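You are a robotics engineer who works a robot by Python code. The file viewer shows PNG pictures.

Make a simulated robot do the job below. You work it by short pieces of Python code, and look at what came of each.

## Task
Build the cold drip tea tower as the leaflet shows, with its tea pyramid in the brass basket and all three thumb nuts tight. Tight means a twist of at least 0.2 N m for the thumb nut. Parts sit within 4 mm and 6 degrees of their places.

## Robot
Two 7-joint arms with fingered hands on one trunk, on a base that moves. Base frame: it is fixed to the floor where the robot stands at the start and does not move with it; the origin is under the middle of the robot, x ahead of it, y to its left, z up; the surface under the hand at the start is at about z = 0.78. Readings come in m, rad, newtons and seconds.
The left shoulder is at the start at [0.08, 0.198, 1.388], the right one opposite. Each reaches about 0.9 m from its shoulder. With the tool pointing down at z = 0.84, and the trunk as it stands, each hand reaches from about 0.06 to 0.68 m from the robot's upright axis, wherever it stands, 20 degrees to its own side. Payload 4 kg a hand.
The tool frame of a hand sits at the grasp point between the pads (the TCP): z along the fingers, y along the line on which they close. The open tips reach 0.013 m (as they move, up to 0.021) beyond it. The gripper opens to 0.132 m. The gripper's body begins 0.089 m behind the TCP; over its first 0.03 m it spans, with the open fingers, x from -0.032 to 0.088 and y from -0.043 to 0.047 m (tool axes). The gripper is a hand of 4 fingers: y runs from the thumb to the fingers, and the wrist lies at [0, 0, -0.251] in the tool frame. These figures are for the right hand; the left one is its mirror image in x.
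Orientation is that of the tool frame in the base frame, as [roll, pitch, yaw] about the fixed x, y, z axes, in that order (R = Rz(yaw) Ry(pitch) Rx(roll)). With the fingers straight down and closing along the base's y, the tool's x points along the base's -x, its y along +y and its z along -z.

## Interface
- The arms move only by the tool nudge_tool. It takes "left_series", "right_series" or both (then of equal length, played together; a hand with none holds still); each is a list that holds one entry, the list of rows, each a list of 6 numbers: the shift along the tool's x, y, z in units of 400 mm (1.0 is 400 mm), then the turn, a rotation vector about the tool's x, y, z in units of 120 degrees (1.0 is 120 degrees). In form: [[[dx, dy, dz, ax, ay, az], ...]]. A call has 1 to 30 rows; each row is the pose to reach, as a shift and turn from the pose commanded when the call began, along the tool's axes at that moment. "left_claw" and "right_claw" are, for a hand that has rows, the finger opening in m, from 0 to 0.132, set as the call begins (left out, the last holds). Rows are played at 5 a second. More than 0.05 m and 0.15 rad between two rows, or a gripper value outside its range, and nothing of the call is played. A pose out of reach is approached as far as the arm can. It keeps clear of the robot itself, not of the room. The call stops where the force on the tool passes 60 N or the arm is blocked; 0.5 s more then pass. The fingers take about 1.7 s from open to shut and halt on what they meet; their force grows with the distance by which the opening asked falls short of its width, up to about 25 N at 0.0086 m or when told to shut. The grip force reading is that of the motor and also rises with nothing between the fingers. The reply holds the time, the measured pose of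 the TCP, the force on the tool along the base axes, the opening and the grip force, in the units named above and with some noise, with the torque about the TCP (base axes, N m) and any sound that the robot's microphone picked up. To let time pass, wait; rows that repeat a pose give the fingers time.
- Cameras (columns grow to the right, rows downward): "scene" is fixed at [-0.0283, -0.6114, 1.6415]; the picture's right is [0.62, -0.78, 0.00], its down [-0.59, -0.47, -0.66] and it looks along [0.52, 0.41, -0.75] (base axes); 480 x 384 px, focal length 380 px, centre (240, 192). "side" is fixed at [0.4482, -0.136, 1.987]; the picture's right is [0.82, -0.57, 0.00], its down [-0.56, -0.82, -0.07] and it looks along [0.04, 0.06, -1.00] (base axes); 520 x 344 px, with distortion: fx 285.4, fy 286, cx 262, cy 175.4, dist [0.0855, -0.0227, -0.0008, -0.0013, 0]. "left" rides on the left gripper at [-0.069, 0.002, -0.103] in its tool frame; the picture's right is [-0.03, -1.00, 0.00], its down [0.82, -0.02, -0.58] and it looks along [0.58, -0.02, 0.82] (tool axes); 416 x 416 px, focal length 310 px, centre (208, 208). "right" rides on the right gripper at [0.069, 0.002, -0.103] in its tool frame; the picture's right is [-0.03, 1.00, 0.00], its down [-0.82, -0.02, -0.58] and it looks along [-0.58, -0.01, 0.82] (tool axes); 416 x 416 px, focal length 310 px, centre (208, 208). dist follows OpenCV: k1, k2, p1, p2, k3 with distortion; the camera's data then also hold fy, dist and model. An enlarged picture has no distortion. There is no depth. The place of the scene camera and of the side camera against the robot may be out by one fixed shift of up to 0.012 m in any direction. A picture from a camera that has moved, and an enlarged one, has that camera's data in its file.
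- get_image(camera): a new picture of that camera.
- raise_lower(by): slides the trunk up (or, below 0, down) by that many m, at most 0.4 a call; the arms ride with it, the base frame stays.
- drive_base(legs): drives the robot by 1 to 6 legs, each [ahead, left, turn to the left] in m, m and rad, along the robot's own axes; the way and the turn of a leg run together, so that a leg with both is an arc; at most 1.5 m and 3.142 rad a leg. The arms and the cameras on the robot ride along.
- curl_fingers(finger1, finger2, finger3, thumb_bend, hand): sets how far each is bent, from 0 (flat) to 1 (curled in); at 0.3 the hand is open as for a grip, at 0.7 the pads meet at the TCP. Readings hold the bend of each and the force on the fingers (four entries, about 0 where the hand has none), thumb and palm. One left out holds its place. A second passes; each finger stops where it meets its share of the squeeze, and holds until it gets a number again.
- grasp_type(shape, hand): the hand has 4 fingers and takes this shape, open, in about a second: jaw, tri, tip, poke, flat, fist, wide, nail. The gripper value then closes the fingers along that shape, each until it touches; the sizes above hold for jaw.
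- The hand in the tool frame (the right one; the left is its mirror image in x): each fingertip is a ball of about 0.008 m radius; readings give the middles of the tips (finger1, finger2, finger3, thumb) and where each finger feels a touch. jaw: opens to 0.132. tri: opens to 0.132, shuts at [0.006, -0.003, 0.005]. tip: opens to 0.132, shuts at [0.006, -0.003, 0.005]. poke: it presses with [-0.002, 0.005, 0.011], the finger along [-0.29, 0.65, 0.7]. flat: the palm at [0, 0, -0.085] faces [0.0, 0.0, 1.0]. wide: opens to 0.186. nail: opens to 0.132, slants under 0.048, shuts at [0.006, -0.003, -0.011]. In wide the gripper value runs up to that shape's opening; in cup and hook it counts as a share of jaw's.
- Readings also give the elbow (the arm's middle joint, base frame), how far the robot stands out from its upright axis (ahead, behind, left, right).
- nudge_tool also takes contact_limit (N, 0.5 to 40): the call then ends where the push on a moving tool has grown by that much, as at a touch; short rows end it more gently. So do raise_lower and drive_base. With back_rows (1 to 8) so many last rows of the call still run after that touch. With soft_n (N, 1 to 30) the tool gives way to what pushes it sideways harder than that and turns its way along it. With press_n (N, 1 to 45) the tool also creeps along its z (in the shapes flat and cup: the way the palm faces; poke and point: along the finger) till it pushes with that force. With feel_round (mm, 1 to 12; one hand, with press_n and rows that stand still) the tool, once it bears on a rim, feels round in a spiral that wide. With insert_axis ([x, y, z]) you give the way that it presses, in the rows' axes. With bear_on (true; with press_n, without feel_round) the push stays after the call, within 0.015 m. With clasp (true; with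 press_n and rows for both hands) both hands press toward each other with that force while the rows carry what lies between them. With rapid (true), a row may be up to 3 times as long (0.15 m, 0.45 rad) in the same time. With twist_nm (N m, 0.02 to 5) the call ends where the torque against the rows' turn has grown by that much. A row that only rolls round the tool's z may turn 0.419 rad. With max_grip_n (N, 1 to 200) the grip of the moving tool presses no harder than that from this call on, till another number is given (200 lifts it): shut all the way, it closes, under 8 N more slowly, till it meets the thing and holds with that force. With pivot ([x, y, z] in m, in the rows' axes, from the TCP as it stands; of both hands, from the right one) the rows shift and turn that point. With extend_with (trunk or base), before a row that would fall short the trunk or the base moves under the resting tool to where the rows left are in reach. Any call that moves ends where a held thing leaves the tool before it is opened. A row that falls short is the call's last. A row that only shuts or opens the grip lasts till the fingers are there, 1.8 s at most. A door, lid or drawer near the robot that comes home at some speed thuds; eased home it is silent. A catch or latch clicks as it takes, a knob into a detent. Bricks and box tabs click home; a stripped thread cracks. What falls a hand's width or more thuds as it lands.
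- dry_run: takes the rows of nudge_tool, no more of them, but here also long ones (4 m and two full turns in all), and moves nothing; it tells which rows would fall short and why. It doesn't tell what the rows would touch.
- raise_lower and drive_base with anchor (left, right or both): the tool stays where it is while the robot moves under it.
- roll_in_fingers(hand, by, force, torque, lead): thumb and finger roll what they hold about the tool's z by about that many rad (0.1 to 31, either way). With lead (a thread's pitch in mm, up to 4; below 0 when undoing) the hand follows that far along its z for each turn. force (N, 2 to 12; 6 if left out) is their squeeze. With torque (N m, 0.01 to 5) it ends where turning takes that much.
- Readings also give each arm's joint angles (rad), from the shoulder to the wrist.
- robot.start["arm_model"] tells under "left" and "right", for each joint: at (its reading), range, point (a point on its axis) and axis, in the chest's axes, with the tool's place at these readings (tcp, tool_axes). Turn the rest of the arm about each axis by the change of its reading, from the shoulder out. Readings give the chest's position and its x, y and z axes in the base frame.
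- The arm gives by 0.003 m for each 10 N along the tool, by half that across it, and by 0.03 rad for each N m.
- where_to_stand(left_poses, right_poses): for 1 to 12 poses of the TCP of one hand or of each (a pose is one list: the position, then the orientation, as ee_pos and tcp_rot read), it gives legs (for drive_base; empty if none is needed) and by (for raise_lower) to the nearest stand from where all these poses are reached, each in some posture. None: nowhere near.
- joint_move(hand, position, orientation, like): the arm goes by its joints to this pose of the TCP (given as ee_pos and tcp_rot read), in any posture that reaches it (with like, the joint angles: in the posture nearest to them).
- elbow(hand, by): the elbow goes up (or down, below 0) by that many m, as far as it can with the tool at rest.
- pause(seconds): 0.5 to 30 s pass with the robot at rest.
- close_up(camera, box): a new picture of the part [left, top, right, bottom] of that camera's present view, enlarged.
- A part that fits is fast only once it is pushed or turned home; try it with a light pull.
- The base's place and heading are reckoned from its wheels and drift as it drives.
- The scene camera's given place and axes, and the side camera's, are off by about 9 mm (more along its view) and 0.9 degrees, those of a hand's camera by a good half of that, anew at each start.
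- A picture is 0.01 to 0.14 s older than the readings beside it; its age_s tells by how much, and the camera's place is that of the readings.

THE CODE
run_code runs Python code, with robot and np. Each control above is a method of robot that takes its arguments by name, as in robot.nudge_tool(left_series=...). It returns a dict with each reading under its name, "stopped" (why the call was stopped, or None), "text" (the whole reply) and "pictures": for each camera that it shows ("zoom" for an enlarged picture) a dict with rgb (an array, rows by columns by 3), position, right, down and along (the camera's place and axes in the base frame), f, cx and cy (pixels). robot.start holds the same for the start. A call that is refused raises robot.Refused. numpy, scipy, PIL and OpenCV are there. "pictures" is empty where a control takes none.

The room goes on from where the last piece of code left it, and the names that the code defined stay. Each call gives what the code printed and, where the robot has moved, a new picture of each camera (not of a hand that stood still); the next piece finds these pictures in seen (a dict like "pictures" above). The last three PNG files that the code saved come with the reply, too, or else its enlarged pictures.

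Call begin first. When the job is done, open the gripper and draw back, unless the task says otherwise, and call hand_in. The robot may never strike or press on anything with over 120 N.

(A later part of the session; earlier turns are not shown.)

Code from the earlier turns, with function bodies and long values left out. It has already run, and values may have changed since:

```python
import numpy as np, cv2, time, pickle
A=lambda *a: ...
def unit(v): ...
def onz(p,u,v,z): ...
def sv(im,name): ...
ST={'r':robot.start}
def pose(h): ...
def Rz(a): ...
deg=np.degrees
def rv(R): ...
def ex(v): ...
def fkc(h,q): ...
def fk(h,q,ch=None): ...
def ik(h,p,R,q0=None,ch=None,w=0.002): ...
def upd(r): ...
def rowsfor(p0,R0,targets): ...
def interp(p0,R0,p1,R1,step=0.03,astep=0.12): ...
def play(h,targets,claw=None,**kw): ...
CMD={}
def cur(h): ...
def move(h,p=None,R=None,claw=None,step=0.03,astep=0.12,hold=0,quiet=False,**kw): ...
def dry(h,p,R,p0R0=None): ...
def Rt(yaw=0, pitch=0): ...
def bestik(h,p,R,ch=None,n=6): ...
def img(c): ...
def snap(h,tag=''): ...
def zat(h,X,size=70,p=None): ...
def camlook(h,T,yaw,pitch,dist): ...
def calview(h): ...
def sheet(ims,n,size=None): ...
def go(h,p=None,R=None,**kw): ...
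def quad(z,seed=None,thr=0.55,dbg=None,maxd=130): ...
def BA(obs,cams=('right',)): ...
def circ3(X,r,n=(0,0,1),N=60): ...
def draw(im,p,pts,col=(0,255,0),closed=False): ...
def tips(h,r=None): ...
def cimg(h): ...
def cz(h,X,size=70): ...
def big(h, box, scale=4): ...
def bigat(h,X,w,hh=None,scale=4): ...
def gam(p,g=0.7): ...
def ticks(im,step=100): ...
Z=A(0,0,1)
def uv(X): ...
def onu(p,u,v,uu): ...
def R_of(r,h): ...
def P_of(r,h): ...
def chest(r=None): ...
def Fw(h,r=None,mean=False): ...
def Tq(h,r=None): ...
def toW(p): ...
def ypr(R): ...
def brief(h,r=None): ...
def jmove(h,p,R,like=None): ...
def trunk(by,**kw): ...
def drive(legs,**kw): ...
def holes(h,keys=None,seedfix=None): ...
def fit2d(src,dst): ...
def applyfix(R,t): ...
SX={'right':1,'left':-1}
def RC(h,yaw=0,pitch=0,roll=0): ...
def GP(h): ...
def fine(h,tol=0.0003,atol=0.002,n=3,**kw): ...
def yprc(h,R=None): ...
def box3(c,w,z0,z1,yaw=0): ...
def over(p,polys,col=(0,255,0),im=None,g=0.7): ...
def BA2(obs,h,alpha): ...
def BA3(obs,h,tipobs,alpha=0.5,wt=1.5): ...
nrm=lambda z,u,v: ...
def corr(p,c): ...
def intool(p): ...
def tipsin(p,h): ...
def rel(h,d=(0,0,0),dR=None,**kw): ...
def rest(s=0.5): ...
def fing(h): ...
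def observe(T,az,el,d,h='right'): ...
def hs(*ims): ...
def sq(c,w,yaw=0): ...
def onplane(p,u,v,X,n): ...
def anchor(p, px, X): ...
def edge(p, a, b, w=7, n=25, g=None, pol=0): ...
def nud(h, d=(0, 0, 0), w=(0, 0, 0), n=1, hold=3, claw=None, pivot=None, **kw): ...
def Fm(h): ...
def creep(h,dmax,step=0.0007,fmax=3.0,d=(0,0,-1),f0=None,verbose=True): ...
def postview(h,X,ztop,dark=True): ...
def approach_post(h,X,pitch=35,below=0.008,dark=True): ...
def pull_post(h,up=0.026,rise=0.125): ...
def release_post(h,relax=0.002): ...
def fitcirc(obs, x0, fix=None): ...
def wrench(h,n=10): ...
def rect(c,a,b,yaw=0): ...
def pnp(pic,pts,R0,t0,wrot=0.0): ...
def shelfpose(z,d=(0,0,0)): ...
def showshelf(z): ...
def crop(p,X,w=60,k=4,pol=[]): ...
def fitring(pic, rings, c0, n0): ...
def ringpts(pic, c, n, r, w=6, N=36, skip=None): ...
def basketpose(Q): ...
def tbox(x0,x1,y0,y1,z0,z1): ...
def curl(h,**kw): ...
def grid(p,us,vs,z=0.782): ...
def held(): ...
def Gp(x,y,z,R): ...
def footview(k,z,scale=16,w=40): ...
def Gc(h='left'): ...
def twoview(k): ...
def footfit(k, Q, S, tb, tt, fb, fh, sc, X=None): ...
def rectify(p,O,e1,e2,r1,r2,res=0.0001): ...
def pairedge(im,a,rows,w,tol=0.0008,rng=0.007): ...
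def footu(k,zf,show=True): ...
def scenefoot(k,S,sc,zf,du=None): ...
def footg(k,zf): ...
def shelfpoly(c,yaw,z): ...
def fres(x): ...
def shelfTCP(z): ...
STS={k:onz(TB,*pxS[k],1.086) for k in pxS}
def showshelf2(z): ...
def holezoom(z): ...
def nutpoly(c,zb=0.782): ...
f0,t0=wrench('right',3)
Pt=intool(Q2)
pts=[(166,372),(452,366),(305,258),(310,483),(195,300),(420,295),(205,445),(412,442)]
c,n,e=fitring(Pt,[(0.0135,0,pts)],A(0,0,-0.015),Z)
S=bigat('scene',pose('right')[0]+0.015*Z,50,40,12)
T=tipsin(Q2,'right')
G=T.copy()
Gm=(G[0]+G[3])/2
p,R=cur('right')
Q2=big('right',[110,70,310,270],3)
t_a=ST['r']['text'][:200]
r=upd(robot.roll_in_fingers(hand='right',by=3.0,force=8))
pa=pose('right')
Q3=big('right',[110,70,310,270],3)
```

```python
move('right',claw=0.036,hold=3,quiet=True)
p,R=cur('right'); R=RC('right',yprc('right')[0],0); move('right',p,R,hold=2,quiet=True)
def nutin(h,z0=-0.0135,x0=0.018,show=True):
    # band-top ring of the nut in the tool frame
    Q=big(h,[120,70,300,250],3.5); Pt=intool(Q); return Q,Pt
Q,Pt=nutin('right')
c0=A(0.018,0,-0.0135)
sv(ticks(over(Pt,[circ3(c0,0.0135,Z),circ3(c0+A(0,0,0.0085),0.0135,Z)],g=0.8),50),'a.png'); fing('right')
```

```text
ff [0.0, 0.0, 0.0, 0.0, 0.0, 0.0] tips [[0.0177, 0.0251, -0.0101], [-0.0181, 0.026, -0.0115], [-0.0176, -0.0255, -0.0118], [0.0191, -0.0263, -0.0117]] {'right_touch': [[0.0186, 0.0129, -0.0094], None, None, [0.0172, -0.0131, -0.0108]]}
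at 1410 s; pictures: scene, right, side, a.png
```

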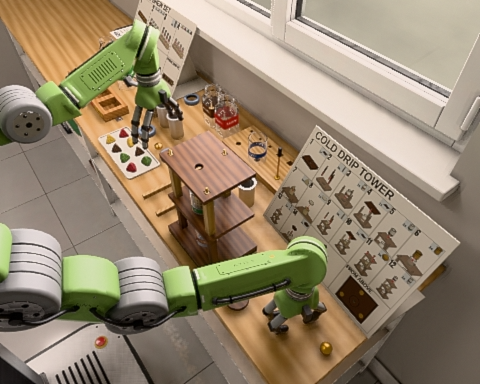

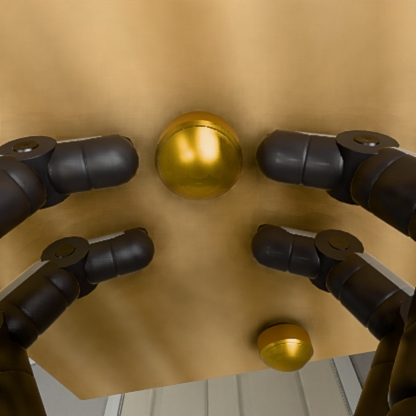

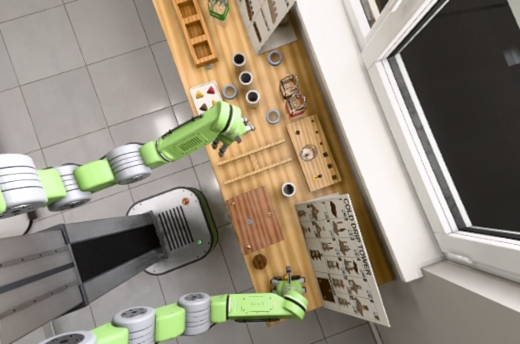

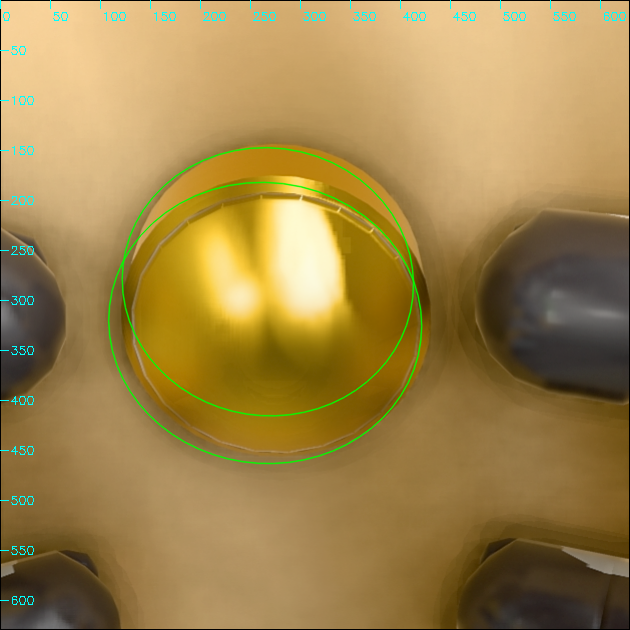

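```python
p,R=cur('right'); nud('right',R@A(0.0003,0.0006,0)+A(0,0,-0.0004))
r=move('right',claw=0.0,hold=6,max_grip_n=12); fing('right')
r=rel('right',[0,0,0.03],step=0.006); fing('right')
def nutfit(h,c0=None):
    Q=big(h,[120,70,300,250],3.5); Pt=intool(Q); c=A(0.018*SX[h],0,-0.0128) if c0 is None else A(c0)
    # silhouette of the band: side points only on the left/right, far rim and near lower rim
    return Q,Pt
Q,Pt=nutfit('right'); c0=A(0.018,0,-0.0128)
ims=[ticks(over(Pt,[circ3(c0,0.0135,Z),circ3(c0+A(0,0,0.0085),0.0135,Z)],g=0.8),50)]
go('right',A(0.42,-0.37,0.93),step=0.025,quiet=True)
def stroke(h,ang,dz=0.0,piv=None,da=0.14,claw=None,hold=0,**kw):
    # ang>0: clockwise from above (tightening); dz>0: down
    piv=A(0.018*SX[h],0,0) if piv is None else A(piv)
    p0,R0=cur(h); n=int(np.ceil(abs(ang)/da-1e-9)); assert n+hold<=30
    rows=[[0.,0.,float(dz*k/n/0.4),0.,0.,float(ang*k/n/(2*np.pi/3))] for k in list(range(1,n+1))+[n]*hold]
    a={h+'_series':[rows],'pivot':[float(x) for x in piv]}
    if claw is not None: a[h+'_claw']=float(claw)
    r=upd(robot.nudge_tool(**a,**kw)); R1=R0@Rz(ang); p1=p0+R0@(piv+A(0,0,dz))-R1@piv
    pm,Rm=pose(h)
    if r['stopped'] or 'press_n' in kw or 'soft_n' in kw or np.linalg.norm(pm-p1)>0.004 or np.linalg.norm(rv(Rm@R1.T))>0.05: CMD[h]=None
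    else: CMD[h]=(p1,R1)
    return r
def axis(h,piv=None):
    piv=A(0.018*SX[h],0,0) if piv is None else piv; p,R=pose(h); return p+R@piv
def q7(h): return ST['r'][h+'_joint angles'][6]
print(axis('right'),q7('right'),ST['r']['time_s'])
for i in range(4):
    r=stroke('right',-1.2,da=0.4); print(axis('right'),q7('right'),yprc('right'),r['stopped'],r['time_s'])
Q,Pt=nutfit('right'); ims.append(ticks(over(Pt,[circ3(c0,0.0135,Z),circ3(c0+A(0,0,0.0085),0.0135,Z)],g=0.8),50)); sv(hs(*ims),'a.png')
```

```text
R p [ 0.4434 -0.3669  0.7799] ypr [-105.94   -0.23    0.09] F [-0.2  0.3  0.2] T [0.   0.   0.05] w 0.0093 gf 11.5 
  ff [11.7, 0.0, 0.1, 0.1, 11.7, 0.0] tips [[0.0183, 0.0178, -0.011], [-0.0172, 0.0067, -0.0106], [-0.0179, -0.0054, -0.0112], [0.0195, -0.0169, -0.0113]] {'right_touch': [[0.019, 0.0128, -0.0112], None, None, [0.0191, -0.0115, -0.0115]]}
R p [ 0.4442 -0.3681  0.8096] ypr [-105.94   -0.17    0.09] F [-0.1 -0.2 -0.1] T [ 0.01  0.   -0.01] w 0.0088 gf 12.1 
  ff [11.5, 0.1, 0.1, 0.0, 11.6, 0.0] tips [[0.0183, 0.0178, -0.011], [-0.0172, 0.0067, -0.0106], [-0.0179, -0.0054, -0.0112], [0.0195, -0.0169, -0.0113]] {'right_touch': [[0.02, 0.0137, -0.0103], None, None, [0.0192, -0.0122, -0.0106]]}
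[ 0.4245 -0.3518  0.9302] 2.016 1416.0
Traceback (most recent call last):
  File "code181", line 28, in <module>
    r=stroke('right',-1.2,da=0.4); print(axis('right'),q7('right'),yprc('right'),r['stopped'],r['time_s'])
  File "code181", line 18, in stroke
    r=upd(robot.nudge_tool(**a,**kw)); R1=R0@Rz(ang); p1=p0+R0@(piv+A(0,0,dz))-R1@piv
          ~~~~~~~~~~~~~~~~^^^^^^^^^^
Refused: row 1 steps farther than a row can; nothing moved
at 1416 s; pictures: scene, right, side, 3498_zoom.png, 3499_zoom.png, 3500_zoom.png
```

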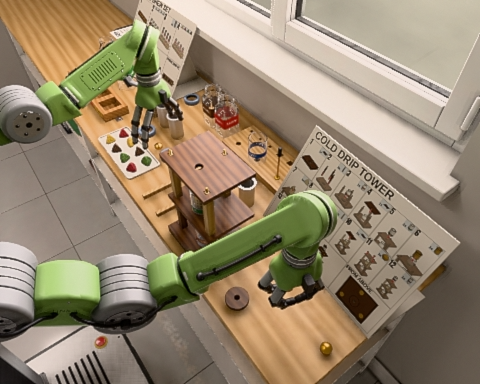

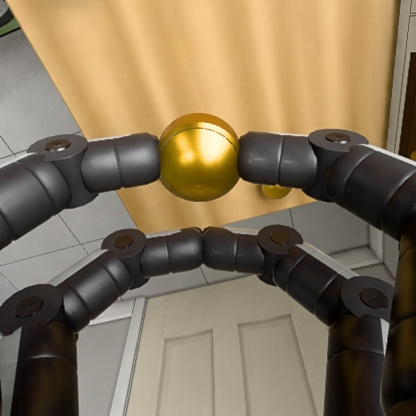

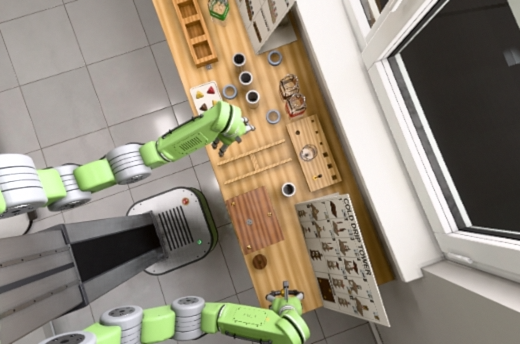

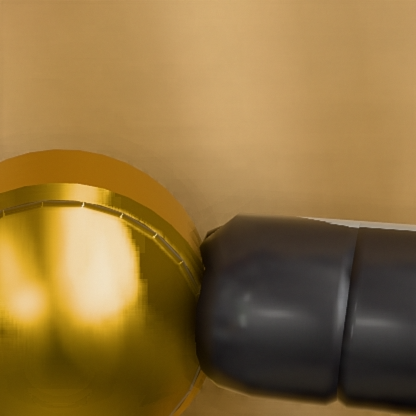

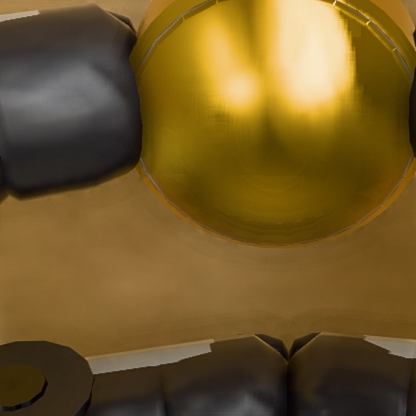

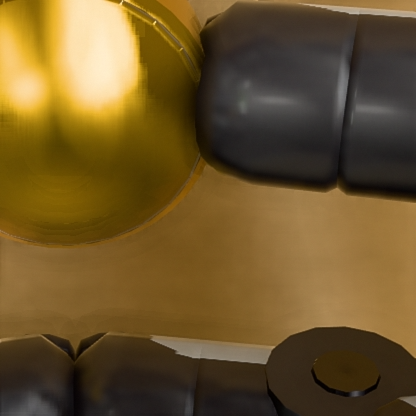

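```python
for i in range(4):
    r=stroke('right',-1.15,da=0.148); print(axis('right'),q7('right'),yprc('right'),r['stopped'],r['time_s'],ST['r']['right_joint angles'])
Q,Pt=nutfit('right'); ims=ims[:1]+[ticks(over(Pt,[circ3(c0,0.0135,Z),circ3(c0+A(0,0,0.0085),0.0135,Z)],g=0.8),50)]; sv(hs(*ims),'a.png')
```

```text
[ 0.4261 -0.3536  0.9308] 0.995 [-39.94   0.4   -0.03] None 1418.0 [0.339, 0.222, 0.75, 0.937, 2.194, 2.447, 0.995]
[ 0.4236 -0.3534  0.9307] -0.056 [25.74 -0.17  0.09] None 1420.1 [0.302, 0.15, 0.92, 0.792, 2.255, 2.368, -0.056]
[ 0.425  -0.3543  0.9292] -1.134 [91.63 -0.11 -0.03] None 1422.3 [0.293, 0.01, 1.126, 0.675, 2.318, 2.276, -1.134]
[ 0.4246 -0.353   0.9309] -2.264 [157.52   0.06   0.03] None 1424.3 [0.326, -0.087, 1.319, 0.527, 2.372, 2.19, -2.264]
at 1424 s; pictures: scene, right, side, a.png
```

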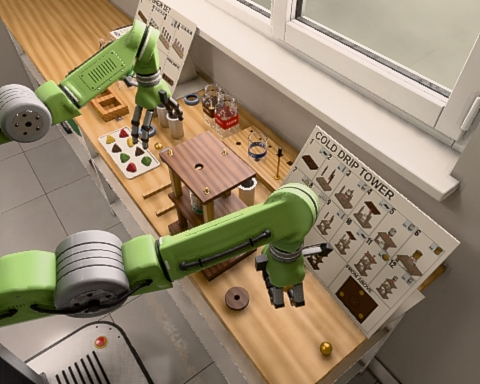

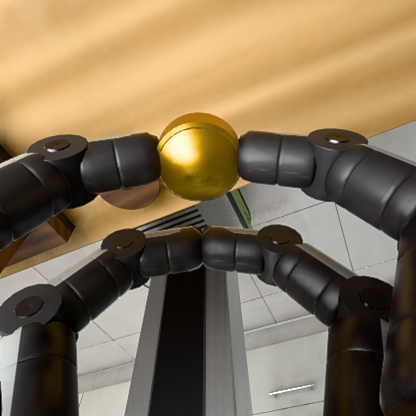

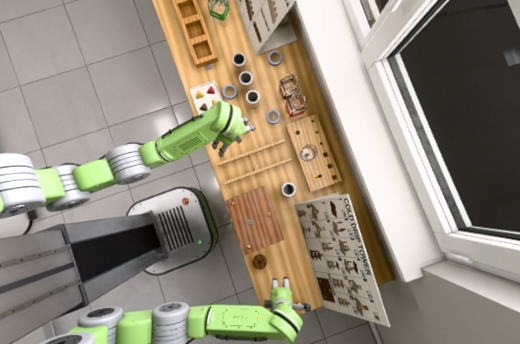

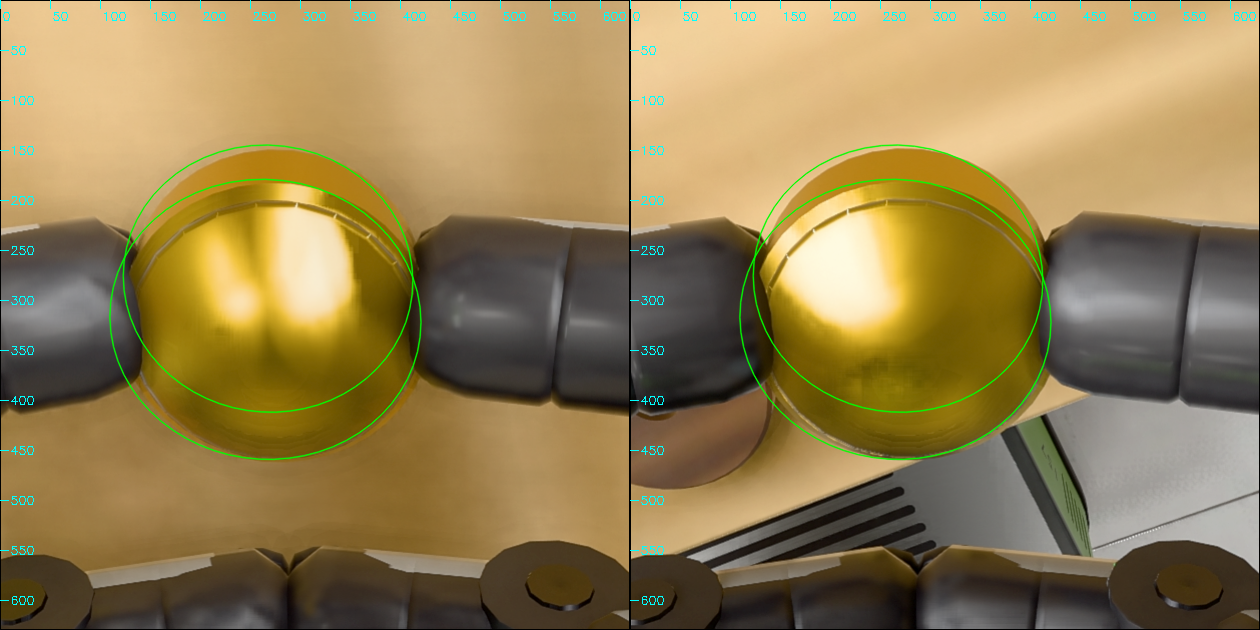

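```python
PV={'right':A(0.0178,0.0006,0),'left':A(-0.018,0,0)}
trunk(1.433-chest()[0][2])
p,R=cur('right'); go('right',A(0.43,-0.34,1.112),step=0.025,quiet=True)
def over_stud(h,X,z,**kw):
    R=cur(h)[1]; return go(h,A(X[0],X[1],z)-R@PV[h],R,**kw)
over_stud('right',A(0.374,-0.146),1.112,step=0.025); print(ST['r']['right_joint angles'])
p,Rl=observe(A(0.373,-0.145,1.092),-100,7,0.37,'left'); print(p,yprc('left',Rl))
go('left',A(0.46,0.18,1.12),RC('left',-90,25),step=0.03,quiet=True)
go('left',p,Rl,step=0.025); rest(0.5)
QL=bigat('left',A(0.373,-0.145,1.095),70,60,9); QR=big('right',[120,0,300,230],3.5); SS=bigat('scene',A(0.373,-0.145,1.095),40,36,14)
sv(hs(ticks(gam(QL,0.8),50),ticks(gam(QR,0.8),50)),'a.png'); sv(ticks(gam(SS,0.8),50),'b.png')
```

```text
chest [-0.1122 -0.0071  1.4283] None
R p [ 0.3569 -0.1373  1.1123] ypr [157.4   -0.17   0.26] F [ 0.4  0.6 -0.6] T [-0.01  0.03  0.01] w 0.0087 gf 11.7 
[-0.159, -0.389, 1.684, 0.764, 1.854, 2.85, -2.29]
[0.4121 0.0961 1.119 ] [-100.    47.7   -0. ]
L p [0.4117 0.0926 1.1191] ypr [ 80.22 -47.84  -0.03] F [ 0.1 -1.1  0.3] T [ 0.   -0.01  0.02] w 0.1317 gf 0.0
at 1433 s; pictures: scene, right, left, side, a.png, b.png
```

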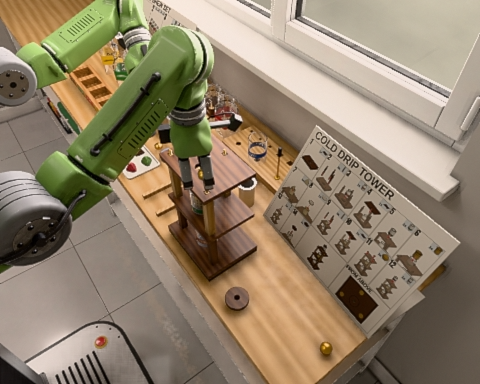

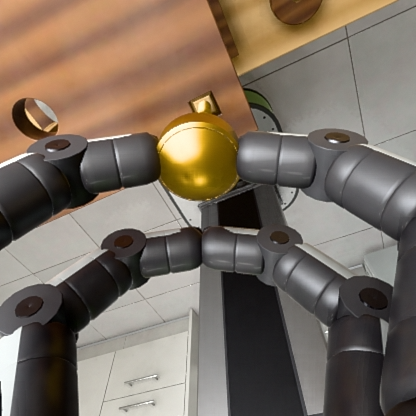

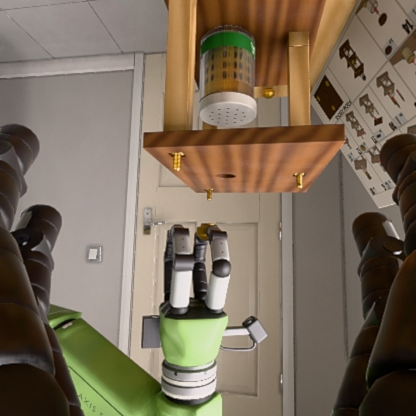

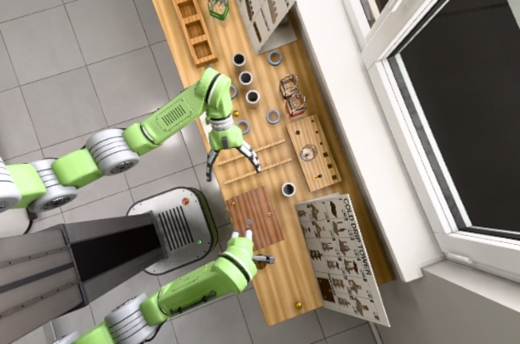

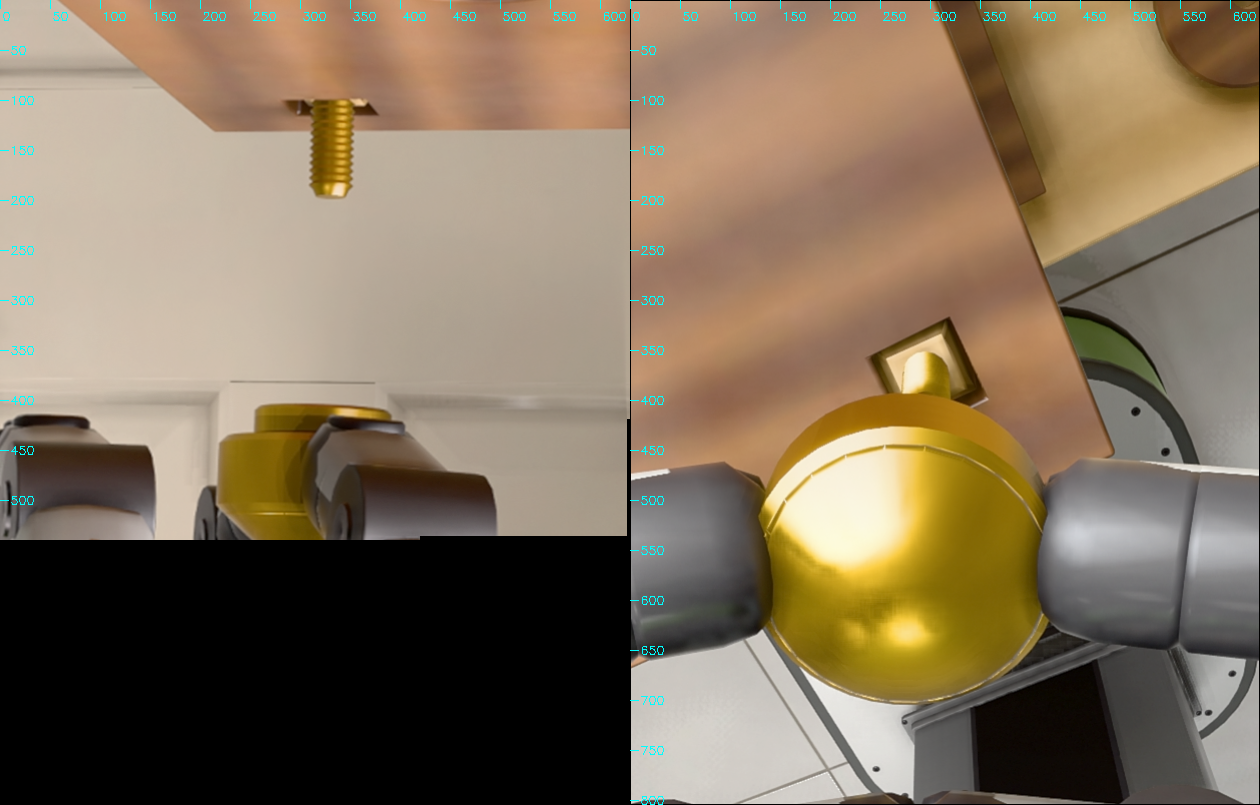

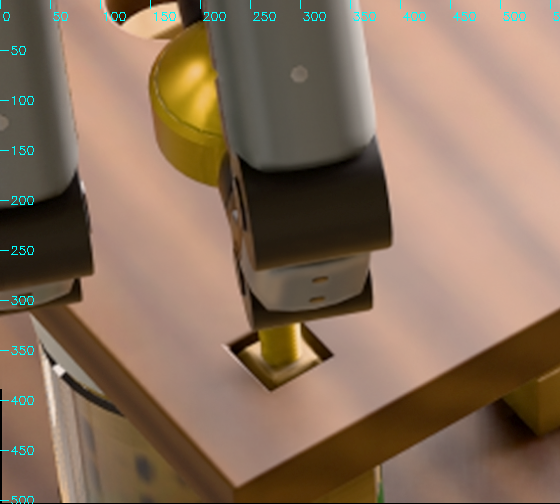

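```python
Pt=intool(QR)
for z in (0.036,0.038,0.040):
    cs=[onz(Pt,*q,z) for q in [(319,317),(357,400),(238,357)]]; print(z,(cs[1]+cs[2])/2,np.linalg.norm(cs[0]-cs[1]),np.linalg.norm(cs[0]-cs[2]),'stud base',onz(Pt,295,369,z+0.0015))
X=A(0.373,-0.145,1.086); nL=unit((X-QL['position'])*A(1,1,0)); eL=A(nL[1],-nL[0],0)
st=onplane(QL,332,197,X,nL); sb=onplane(QL,333,107,X,nL); bl=onplane(QL,255,407,X,nL); br=onplane(QL,389,411,X,nL); print(st,sb,bl,br,'lat nut-stud',((bl+br)/2-st)@eL,eL,'tilt',deg(np.arctan2(br[2]-bl[2],np.linalg.norm((br-bl)[:2]))))
stT=onz(Pt,295,369,0.0395); dW=QR['Rt']@(stT-PV['right']); print('move',dW, dW@eL)
```

```text
0.036 [0.0198 0.0027 0.036 ] 0.011059338965279686 0.010874678721235929 stud base [0.0205 0.0023 0.0375]
0.038 [0.0192 0.0027 0.038 ] 0.01122496606704075 0.011037540310417307 stud base [0.0199 0.0023 0.0395]
0.04 [0.0185 0.0027 0.04  ] 0.011390593168801809 0.011200401899598688 stud base [0.0193 0.0023 0.0415]
[ 0.375  -0.1453  1.0852] [ 0.3748 -0.1453  1.0731] [ 0.3657 -0.1438  1.1133] [ 0.3831 -0.1466  1.1134] lat nut-stud 0.0005792085249209487 [-0.9874  0.1583  0.    ] tilt 0.17102206427475355
move [ 0.0013 -0.0025 -0.0395] -0.001655924588170455
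at 1433 s; pictures: none, as the robot has not moved
```

```python
r=rel('right',[0.0008,-0.0023,-0.0245],step=0.006,contact_limit=2); rest(0.5)
QL=bigat('left',A(0.373,-0.145,1.088),50,44,12); SS=bigat('scene',A(0.373,-0.145,1.088),40,36,14)
sv(hs(ticks(gam(QL,0.8),50),ticks(gam(SS,0.8),50)),'a.png'); print(ST['r']['right_joint angles'],axis('right',PV['right']))
```

```text
R p [ 0.357  -0.14    1.0885] ypr [157.23  -0.     0.09] F [ 0.  -0.1 -0.3] T [ 0.02 -0.    0.02] w 0.0087 gf 11.8 
[-0.15, -0.386, 1.569, 0.867, 1.892, 2.812, -2.264] [ 0.3732 -0.1472  1.088 ]
at 1435 s; pictures: scene, right, side, a.png
```

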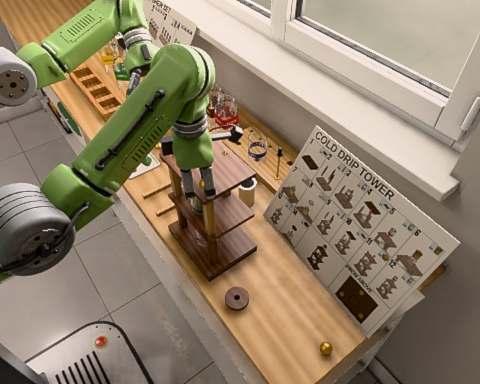

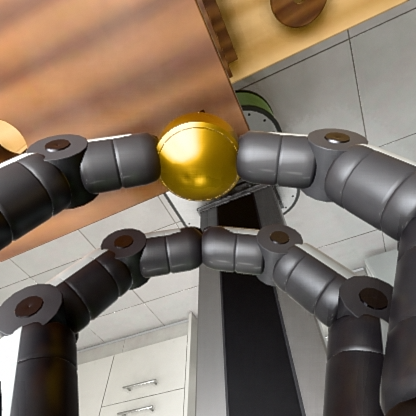

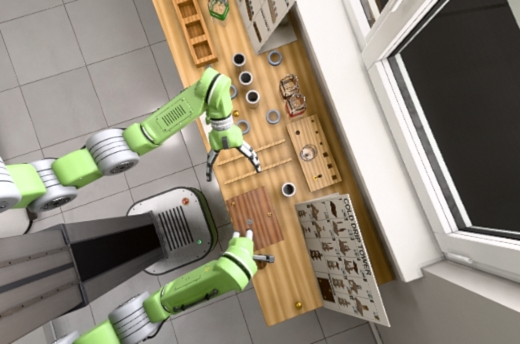

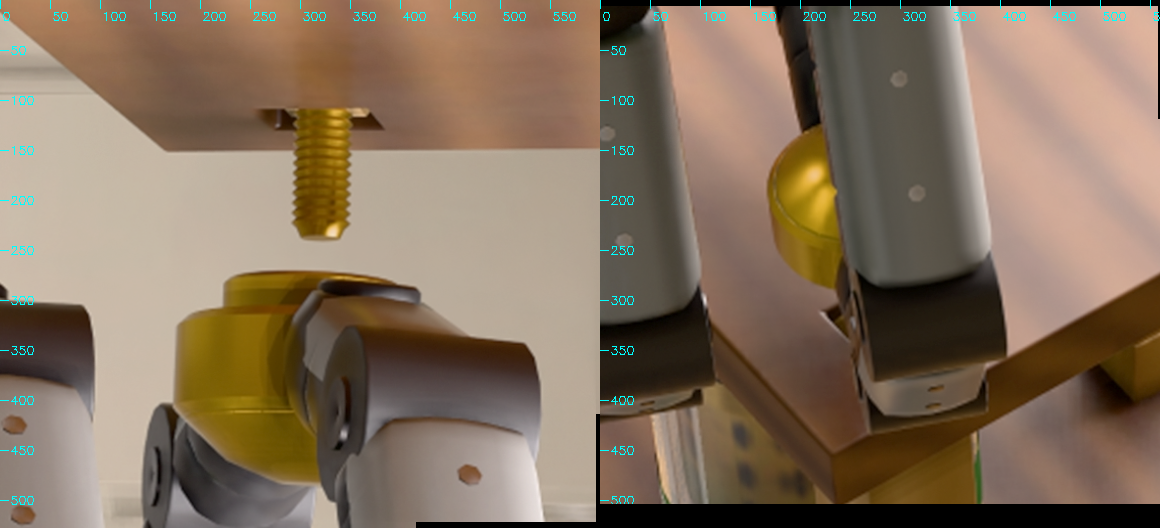

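```python
nud('right',[0.00075,0,-0.002])
QL=bigat('left',A(0.373,-0.145,1.088),50,44,12); SS2=bigat('scene',A(0.373,-0.145,1.088),40,36,14)
hl=onz(SS2,221,313,1.073); cS=hl+A(0.0057,-0.0057,0); print(hl,cS,STS['FR'])
im=over(SS2,[circ3(A(cS[0],cS[1],z),0.0135,Z) for z in (1.0993,1.0908)],g=0.8)
sv(hs(ticks(gam(QL,0.8),50),ticks(im,50)),'a.png')
```

```text
[ 0.3663 -0.1379  1.073 ] [ 0.372  -0.1436  1.073 ] [ 0.3727 -0.1435  1.086 ]
at 1437 s; pictures: scene, side, a.png
```

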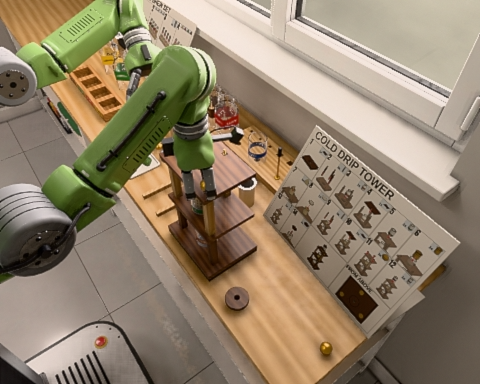

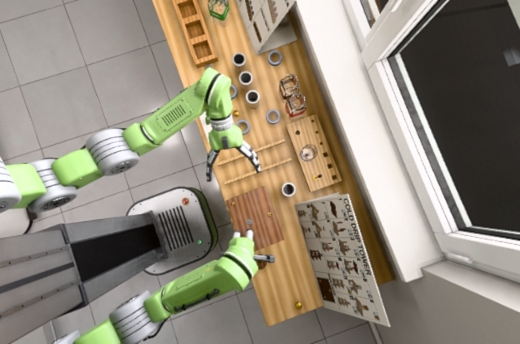

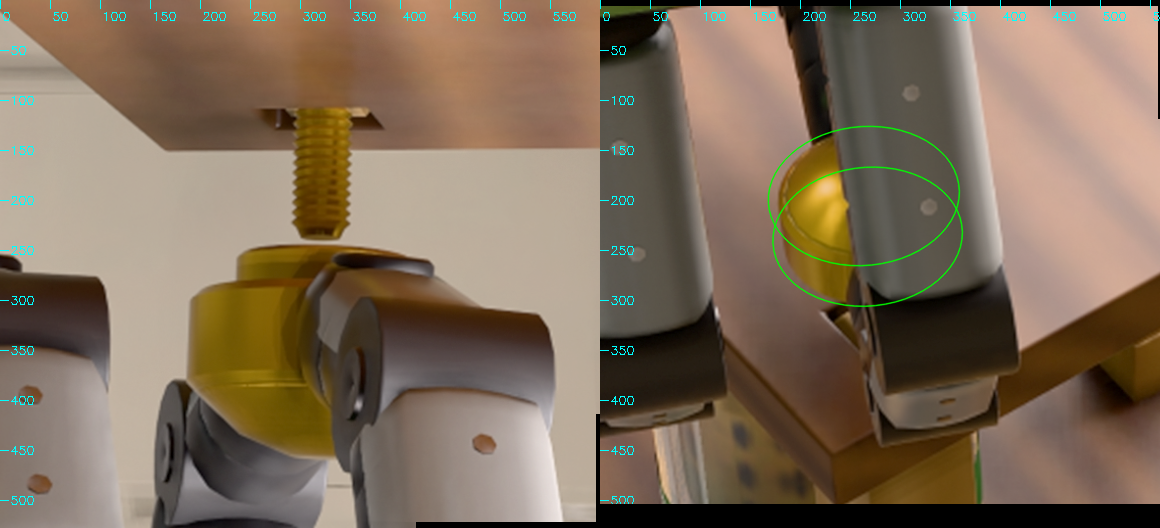

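```python
nud('right',[-0.0004,0.0006,0])
f0,t0=wrench('right',6); print(f0,t0)
s,F=creep('right',0.010,0.0005,1.5,f0=f0); brief('right'); w_=wrench('right',4); print(w_[0]-f0,w_[1]-t0)
QL=bigat('left',A(0.373,-0.145,1.088),50,44,12); Q,Pt=nutfit('right')
sv(hs(ticks(gam(QL,0.8),50),ticks(over(Pt,[circ3(c0,0.0135,Z),circ3(c0+A(0,0,0.0085),0.0135,Z)],g=0.8),50)),'a.png')
```

```text
[ 0.1863  0.0114 -0.6533] [0.0132 0.0223 0.0017]
creep [(0.5, [-0.5, 0.1, -0.0]), (1.0, [-0.1, -0.0, 0.1]), (1.5, [-0.3, -0.1, 0.1]), (2.0, [-0.0, -0.1, 0.6]), (2.5, [-0.3, -0.2, 1.4]), (3.0, [0.2, -0.1, 1.7])] 
R p [ 0.3578 -0.1395  1.0832] ypr [157.23  -0.     0.09] F [0.2 0.4 1.7] T [ 0.01 -0.03  0.04] w 0.0088 gf 11.7 
[ 0.0058 -0.2591  2.1833] [-0.0392 -0.0521  0.0008]
at 1450 s; pictures: scene, side, a.png
```

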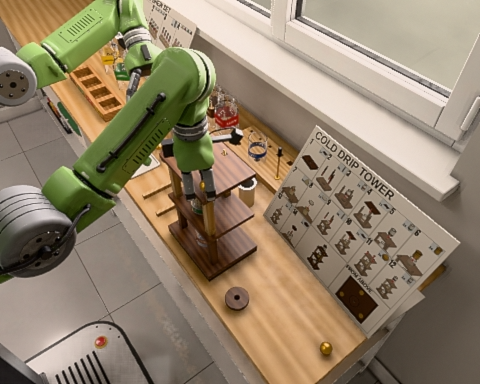

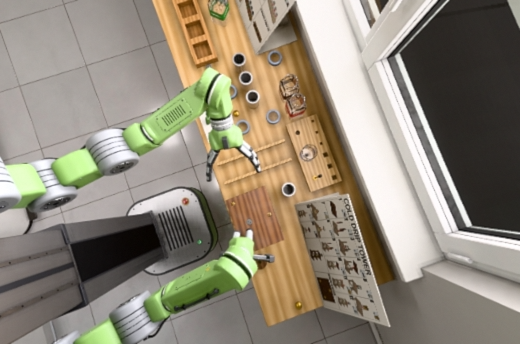

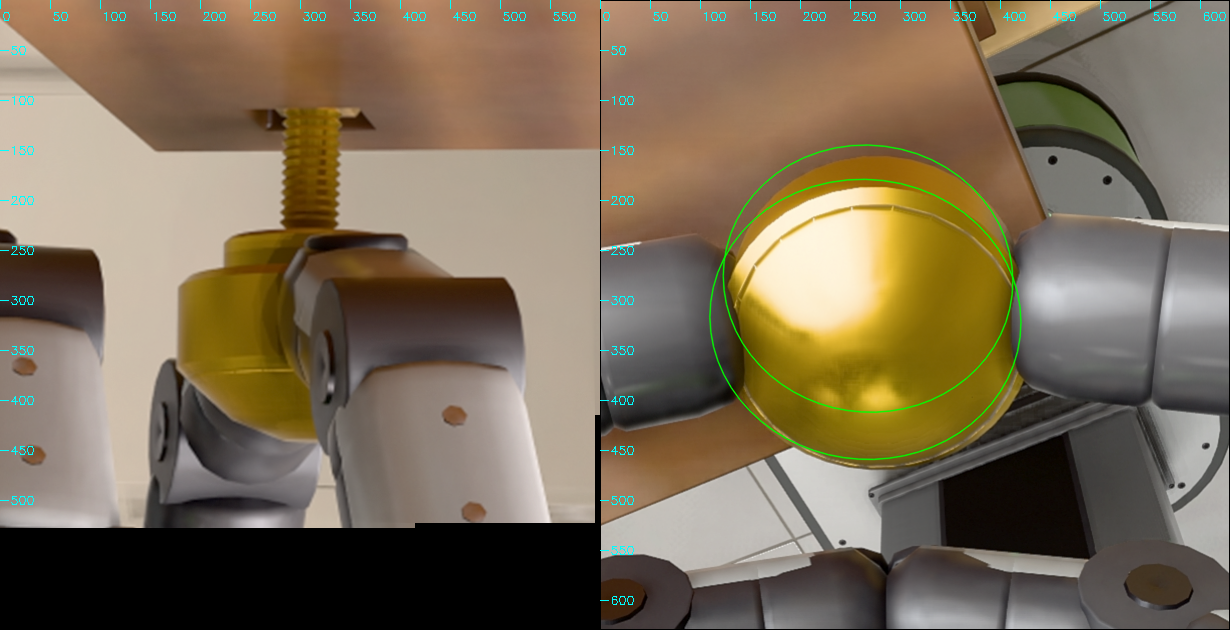

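```python
def sideview(cam,X,sc=8): return gam(bigat(cam,X,50,44,sc),0.8)[::-1,::-1].copy()
def log(h,tag=''):
    r=ST['r']; F=Fm(h)-f0; T=Tq(h)-t0; p,R=pose(h); Tz=(T-np.cross(R@PV[h],F))[2]
    print(tag,'q7 %.2f'%q7(h),'axis',axis(h,PV[h]),'F',F.round(1),'Tz %.2f'%Tz,'ff',r[h+'_finger forces'][:5],r['stopped'] or '',[ (k,r[k]) for k in r if 'sound' in k or 'heard' in k or 'micro' in k])
    return F,Tz
XF=A(0.373,-0.145,1.088); ims=[]
for i in range(4):
    r=stroke('right',1.18,dz=0.001*1.18/6.283,piv=PV['right'],da=0.148,hold=3,twist_nm=0.2); F,Tz=log('right'); ims.append(sideview('left',XF))
    if r['stopped'] or np.linalg.norm(F[:2])>3: break
sv(hs(*ims),'a.png')
```

```text
q7 -1.04 axis [ 0.374  -0.1476  1.0832] F [ 0.  -0.2  0.2] Tz -0.03 ff [11.8, 0.0, 0.1, 0.0, 11.9]  []
 q7 0.21 axis [ 0.3735 -0.1476  1.0809] F [-0.2 -0.   0.4] Tz -0.00 ff [12.1, 0.0, 0.0, 0.1, 12.0]  []
 q7 1.33 axis [ 0.3738 -0.1479  1.0822] F [-0.2  0.   0. ] Tz -0.02 ff [12.2, 0.0, 0.0, 0.0, 12.1]  []
 q7 2.44 axis [ 0.3742 -0.1479  1.0799] F [-0.2  0.4  0.1] Tz 0.00 ff [12.1, 0.0, 0.1, 0.1, 12.2]  []
at 1460 s; pictures: scene, right, side, a.png
```

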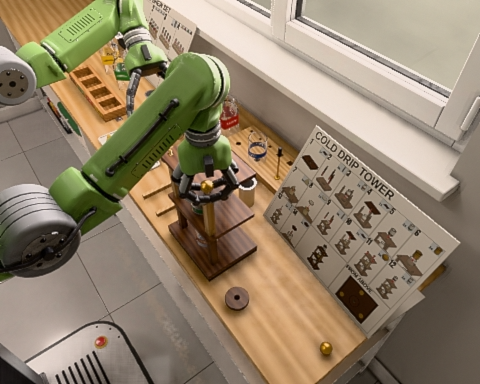

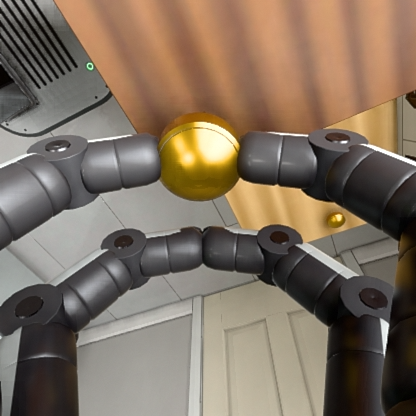

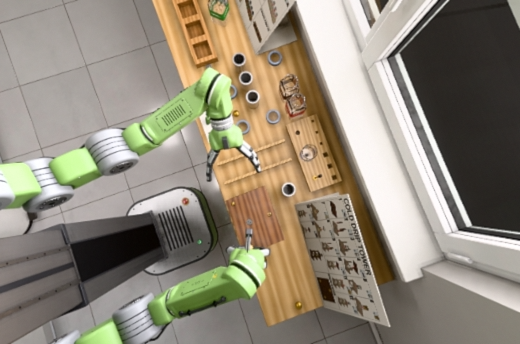

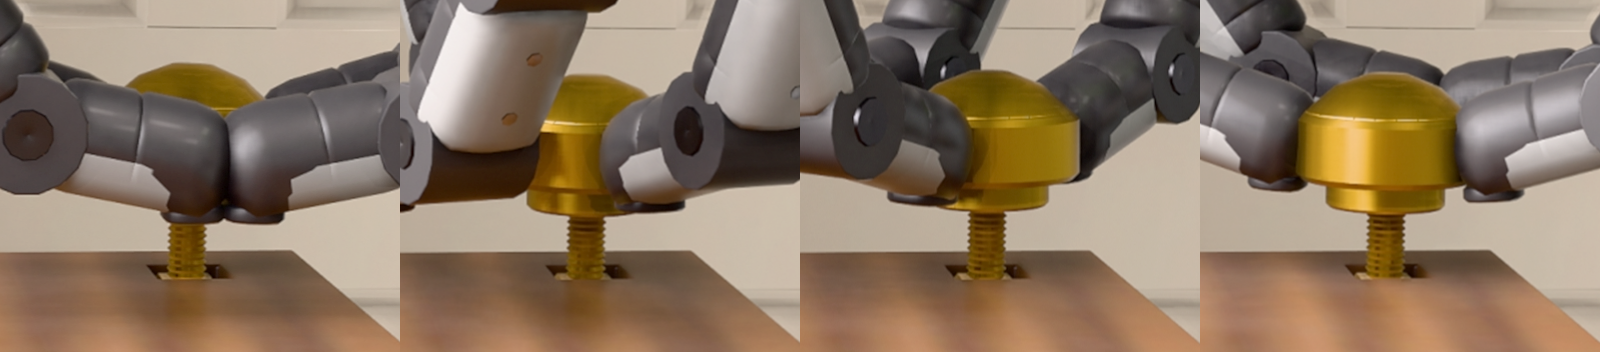

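```python
for i in range(2):
    r=stroke('right',-2.45,dz=0,piv=PV['right'],da=0.148,hold=3,twist_nm=0.2); F,Tz=log('right')
ims=[sideview('left',XF)]
s,F=creep('right',0.010,0.0005,1.5,f0=f0); log('right'); ims.append(sideview('left',XF))
sv(hs(*ims),'a.png')
```

```text
q7 0.23 axis [ 0.3742 -0.1479  1.0811] F [-0.3  0.   0.2] Tz 0.00 ff [12.2, 0.0, 0.1, 0.1, 12.0]  []
 q7 -2.34 axis [ 0.3738 -0.147   1.0815] F [-0.2 -0.1  0.1] Tz -0.02 ff [12.2, 0.0, 0.0, 0.1, 12.2]  []
creep [(0.5, [-0.2, 0.2, -0.0]), (1.0, [-0.5, 0.1, 0.1]), (1.5, [0.1, -0.2, -0.1]), (2.0, [-0.1, -0.4, -0.1]), (2.5, [-0.1, -0.1, -0.1]), (3.0, [-0.6, 0.4, 0.1]), (3.5, [-0.3, 0.2, -0.4]), (4.0, [-0.1, -0.0, 0.6]), (4.5, [-0.0, 0.3, 0.2]), (5.0, [0.2, 0.2, -0.7]), (5.5, [-0.1, 0.0, -0.1]), (6.0, [0.0, 0.0, 0.2]), (6.5, [-0.4, 0.0, 0.2]), (7.0, [-0.1, 0.2, 1.3]), (7.5, [0.2, 0.1, 1.5])] 
 q7 -2.33 axis [ 0.3734 -0.1475  1.0749] F [0.2 0.1 1.5] Tz 0.06 ff [12.2, 0.0, 0.0, 0.1, 12.4]  []
at 1484 s; pictures: scene, right, side, a.png
```

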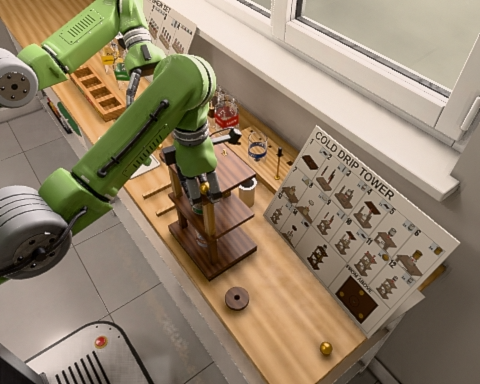

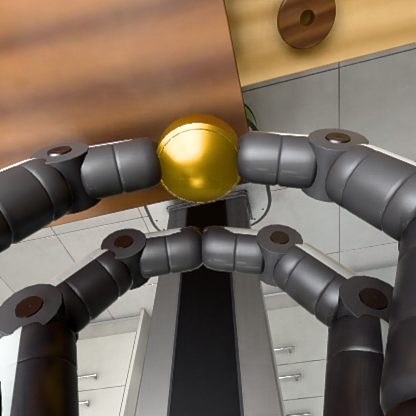

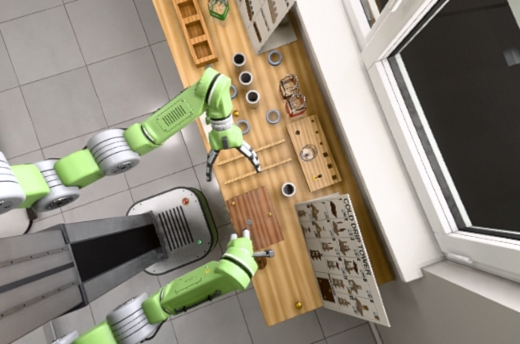

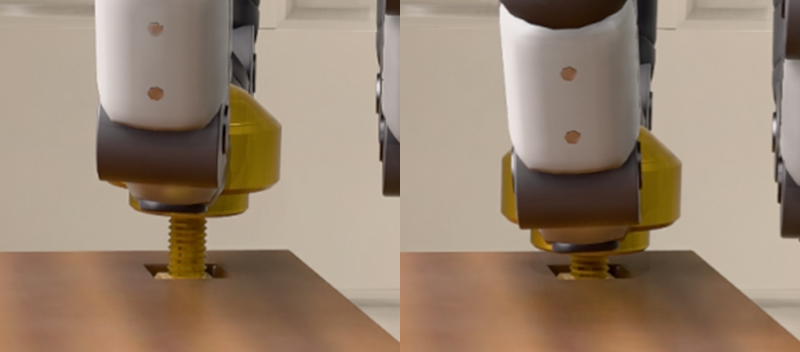

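```python
ims=[]
for i in range(4):
    r=stroke('right',1.22,dz=0.001*1.22/6.283+0.0001,piv=PV['right'],da=0.148,hold=3,twist_nm=0.15); F,Tz=log('right'); ims.append(sideview('left',XF))
    if r['stopped'] or np.linalg.norm(F[:2])>3: break
sv(hs(*ims),'a.png'); print(r['text'][-250:])
```

```text
q7 -1.18 axis [ 0.3737 -0.1472  1.0743] F [-0.4  0.5  2.6] Tz 0.03 ff [12.5, 0.0, 0.0, 0.0, 12.3]  []
 q7 0.10 axis [ 0.3731 -0.1472  1.0747] F [0.  0.5 2.8] Tz 0.01 ff [13.0, 0.0, 0.0, 0.1, 12.9]  []
 q7 1.32 axis [ 0.3747 -0.1476  1.0739] F [-0.2  0.7  3.7] Tz 0.02 ff [12.9, 0.0, 0.1, 0.0, 12.3]  []
 q7 2.47 axis [ 0.3723 -0.1473  1.0738] F [-0.1  0.2 -0.1] Tz -0.00 ff [12.6, 0.1, 0.1, 0.0, 12.4]  []
842, -0.003]
robot x, y, heading: [-0.1171, 0.0228, -0.238]
stands out: [0.625, 0.275, 0.338, 0.275]
chest position: [-0.1107, 0.0228, 1.4327]
chest axes: [[0.9717, -0.2364, -0.0022], [0.2364, 0.9717, -0.0004], [0.0022, -0.0001, 1.0]]
stops so far: 1
at 1497 s; pictures: scene, right, side, a.png
```

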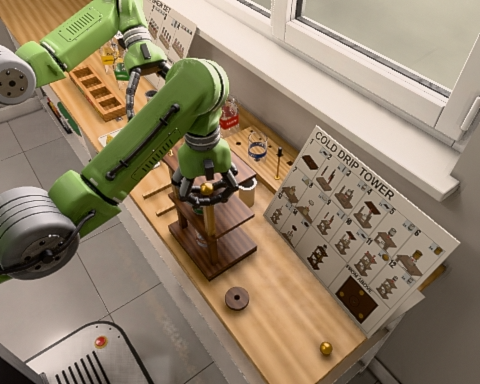

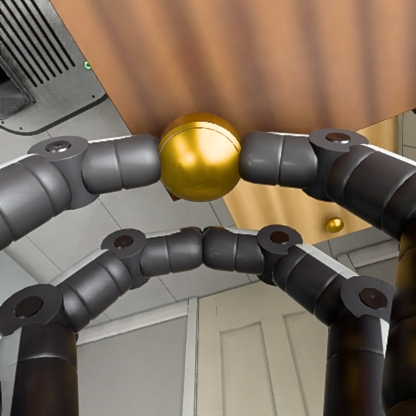

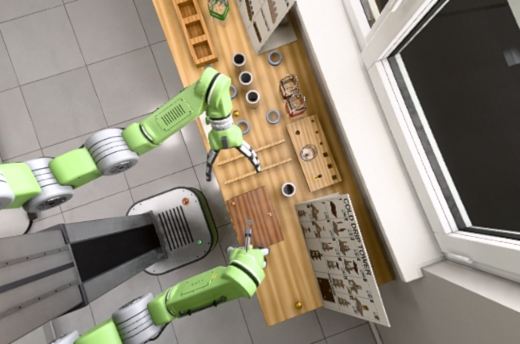

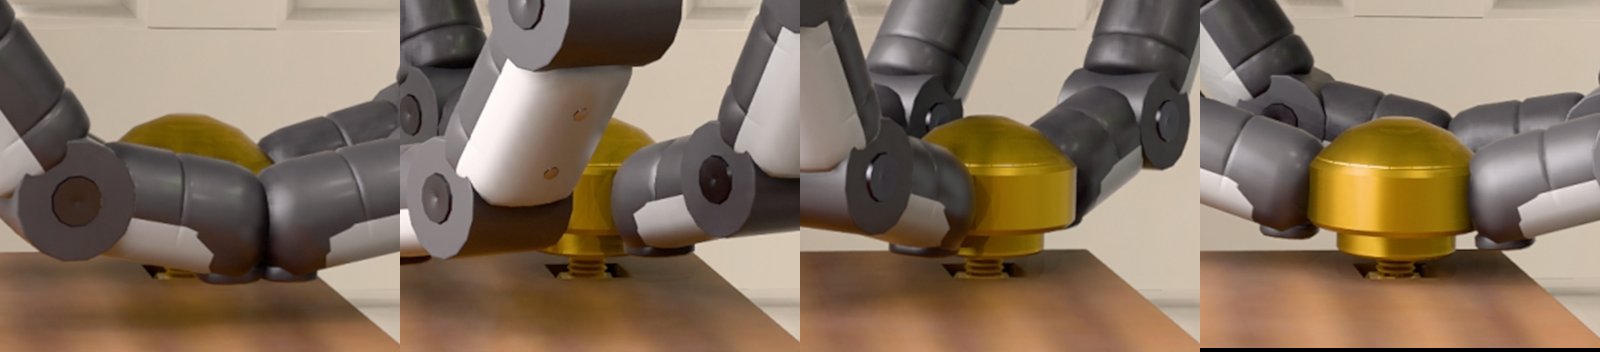

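```python
def regrip(h,grip=12,up=0.0,to=-2.45):
    move(h,claw=0.036,hold=3,quiet=True)
    if up: nud(h,[0,0,up],hold=1)
    sg=1 if h=='right' else -1
    tot=(to-sg*q7(h))
    n=int(np.ceil(abs(tot)/4.0))
    for i in range(n):
        r=stroke(h,tot/n,piv=PV[h],da=0.148,hold=1 if i<n-1 else 2)
        assert not r['stopped'],r['stopped']
    r=move(h,claw=0.0,hold=5,quiet=True,max_grip_n=grip); log(h,'grip')
def rundown(h,cam,X,pieces=4,ang=1.22,tw=0.1,push=2.0):
    ims=[]; F=Fm(h)-f0
    for i in range(pieces):
        dz=0.001*ang/6.283+np.clip((push-F[2])*0.0003,-0.0005,0.0005)
        r=stroke(h,ang,dz=dz,piv=PV[h],da=0.14,hold=3,twist_nm=tw); F,Tz=log(h); ims.append(sideview(cam,X))
        if r['stopped'] or np.linalg.norm(F[:2])>3 or abs(Tz)>tw: break
    return r,ims
regrip('right',up=0.001)
r,ims=rundown('right','left',XF); sv(hs(*ims),'a.png')
```

```text
grip q7 -2.31 axis [ 0.3726 -0.1478  1.0723] F [-0.1 -0.1  0.6] Tz -0.03 ff [11.2, 0.0, 0.0, 0.0, 11.4]  []
 q7 -1.25 axis [ 0.3735 -0.1476  1.0733] F [ 0.2  0.5 -0.7] Tz 0.01 ff [10.8, 0.1, 0.1, 0.0, 10.9]  []
 q7 0.04 axis [ 0.3736 -0.1482  1.0721] F [-0.2  0.6  0.7] Tz -0.02 ff [12.0, 0.1, 0.0, 0.1, 11.7]  []
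 q7 1.24 axis [ 0.3744 -0.1468  1.0704] F [-0.5 -0.   0.4] Tz -0.01 ff [11.8, 0.0, 0.0, 0.1, 11.6]  []
 q7 2.43 axis [ 0.3735 -0.1486  1.0732] F [-0.2  0.3 -0.7] Tz -0.01 ff [11.6, 0.0, 0.0, 0.1, 11.8]  []
at 1521 s; pictures: scene, side, a.png
```

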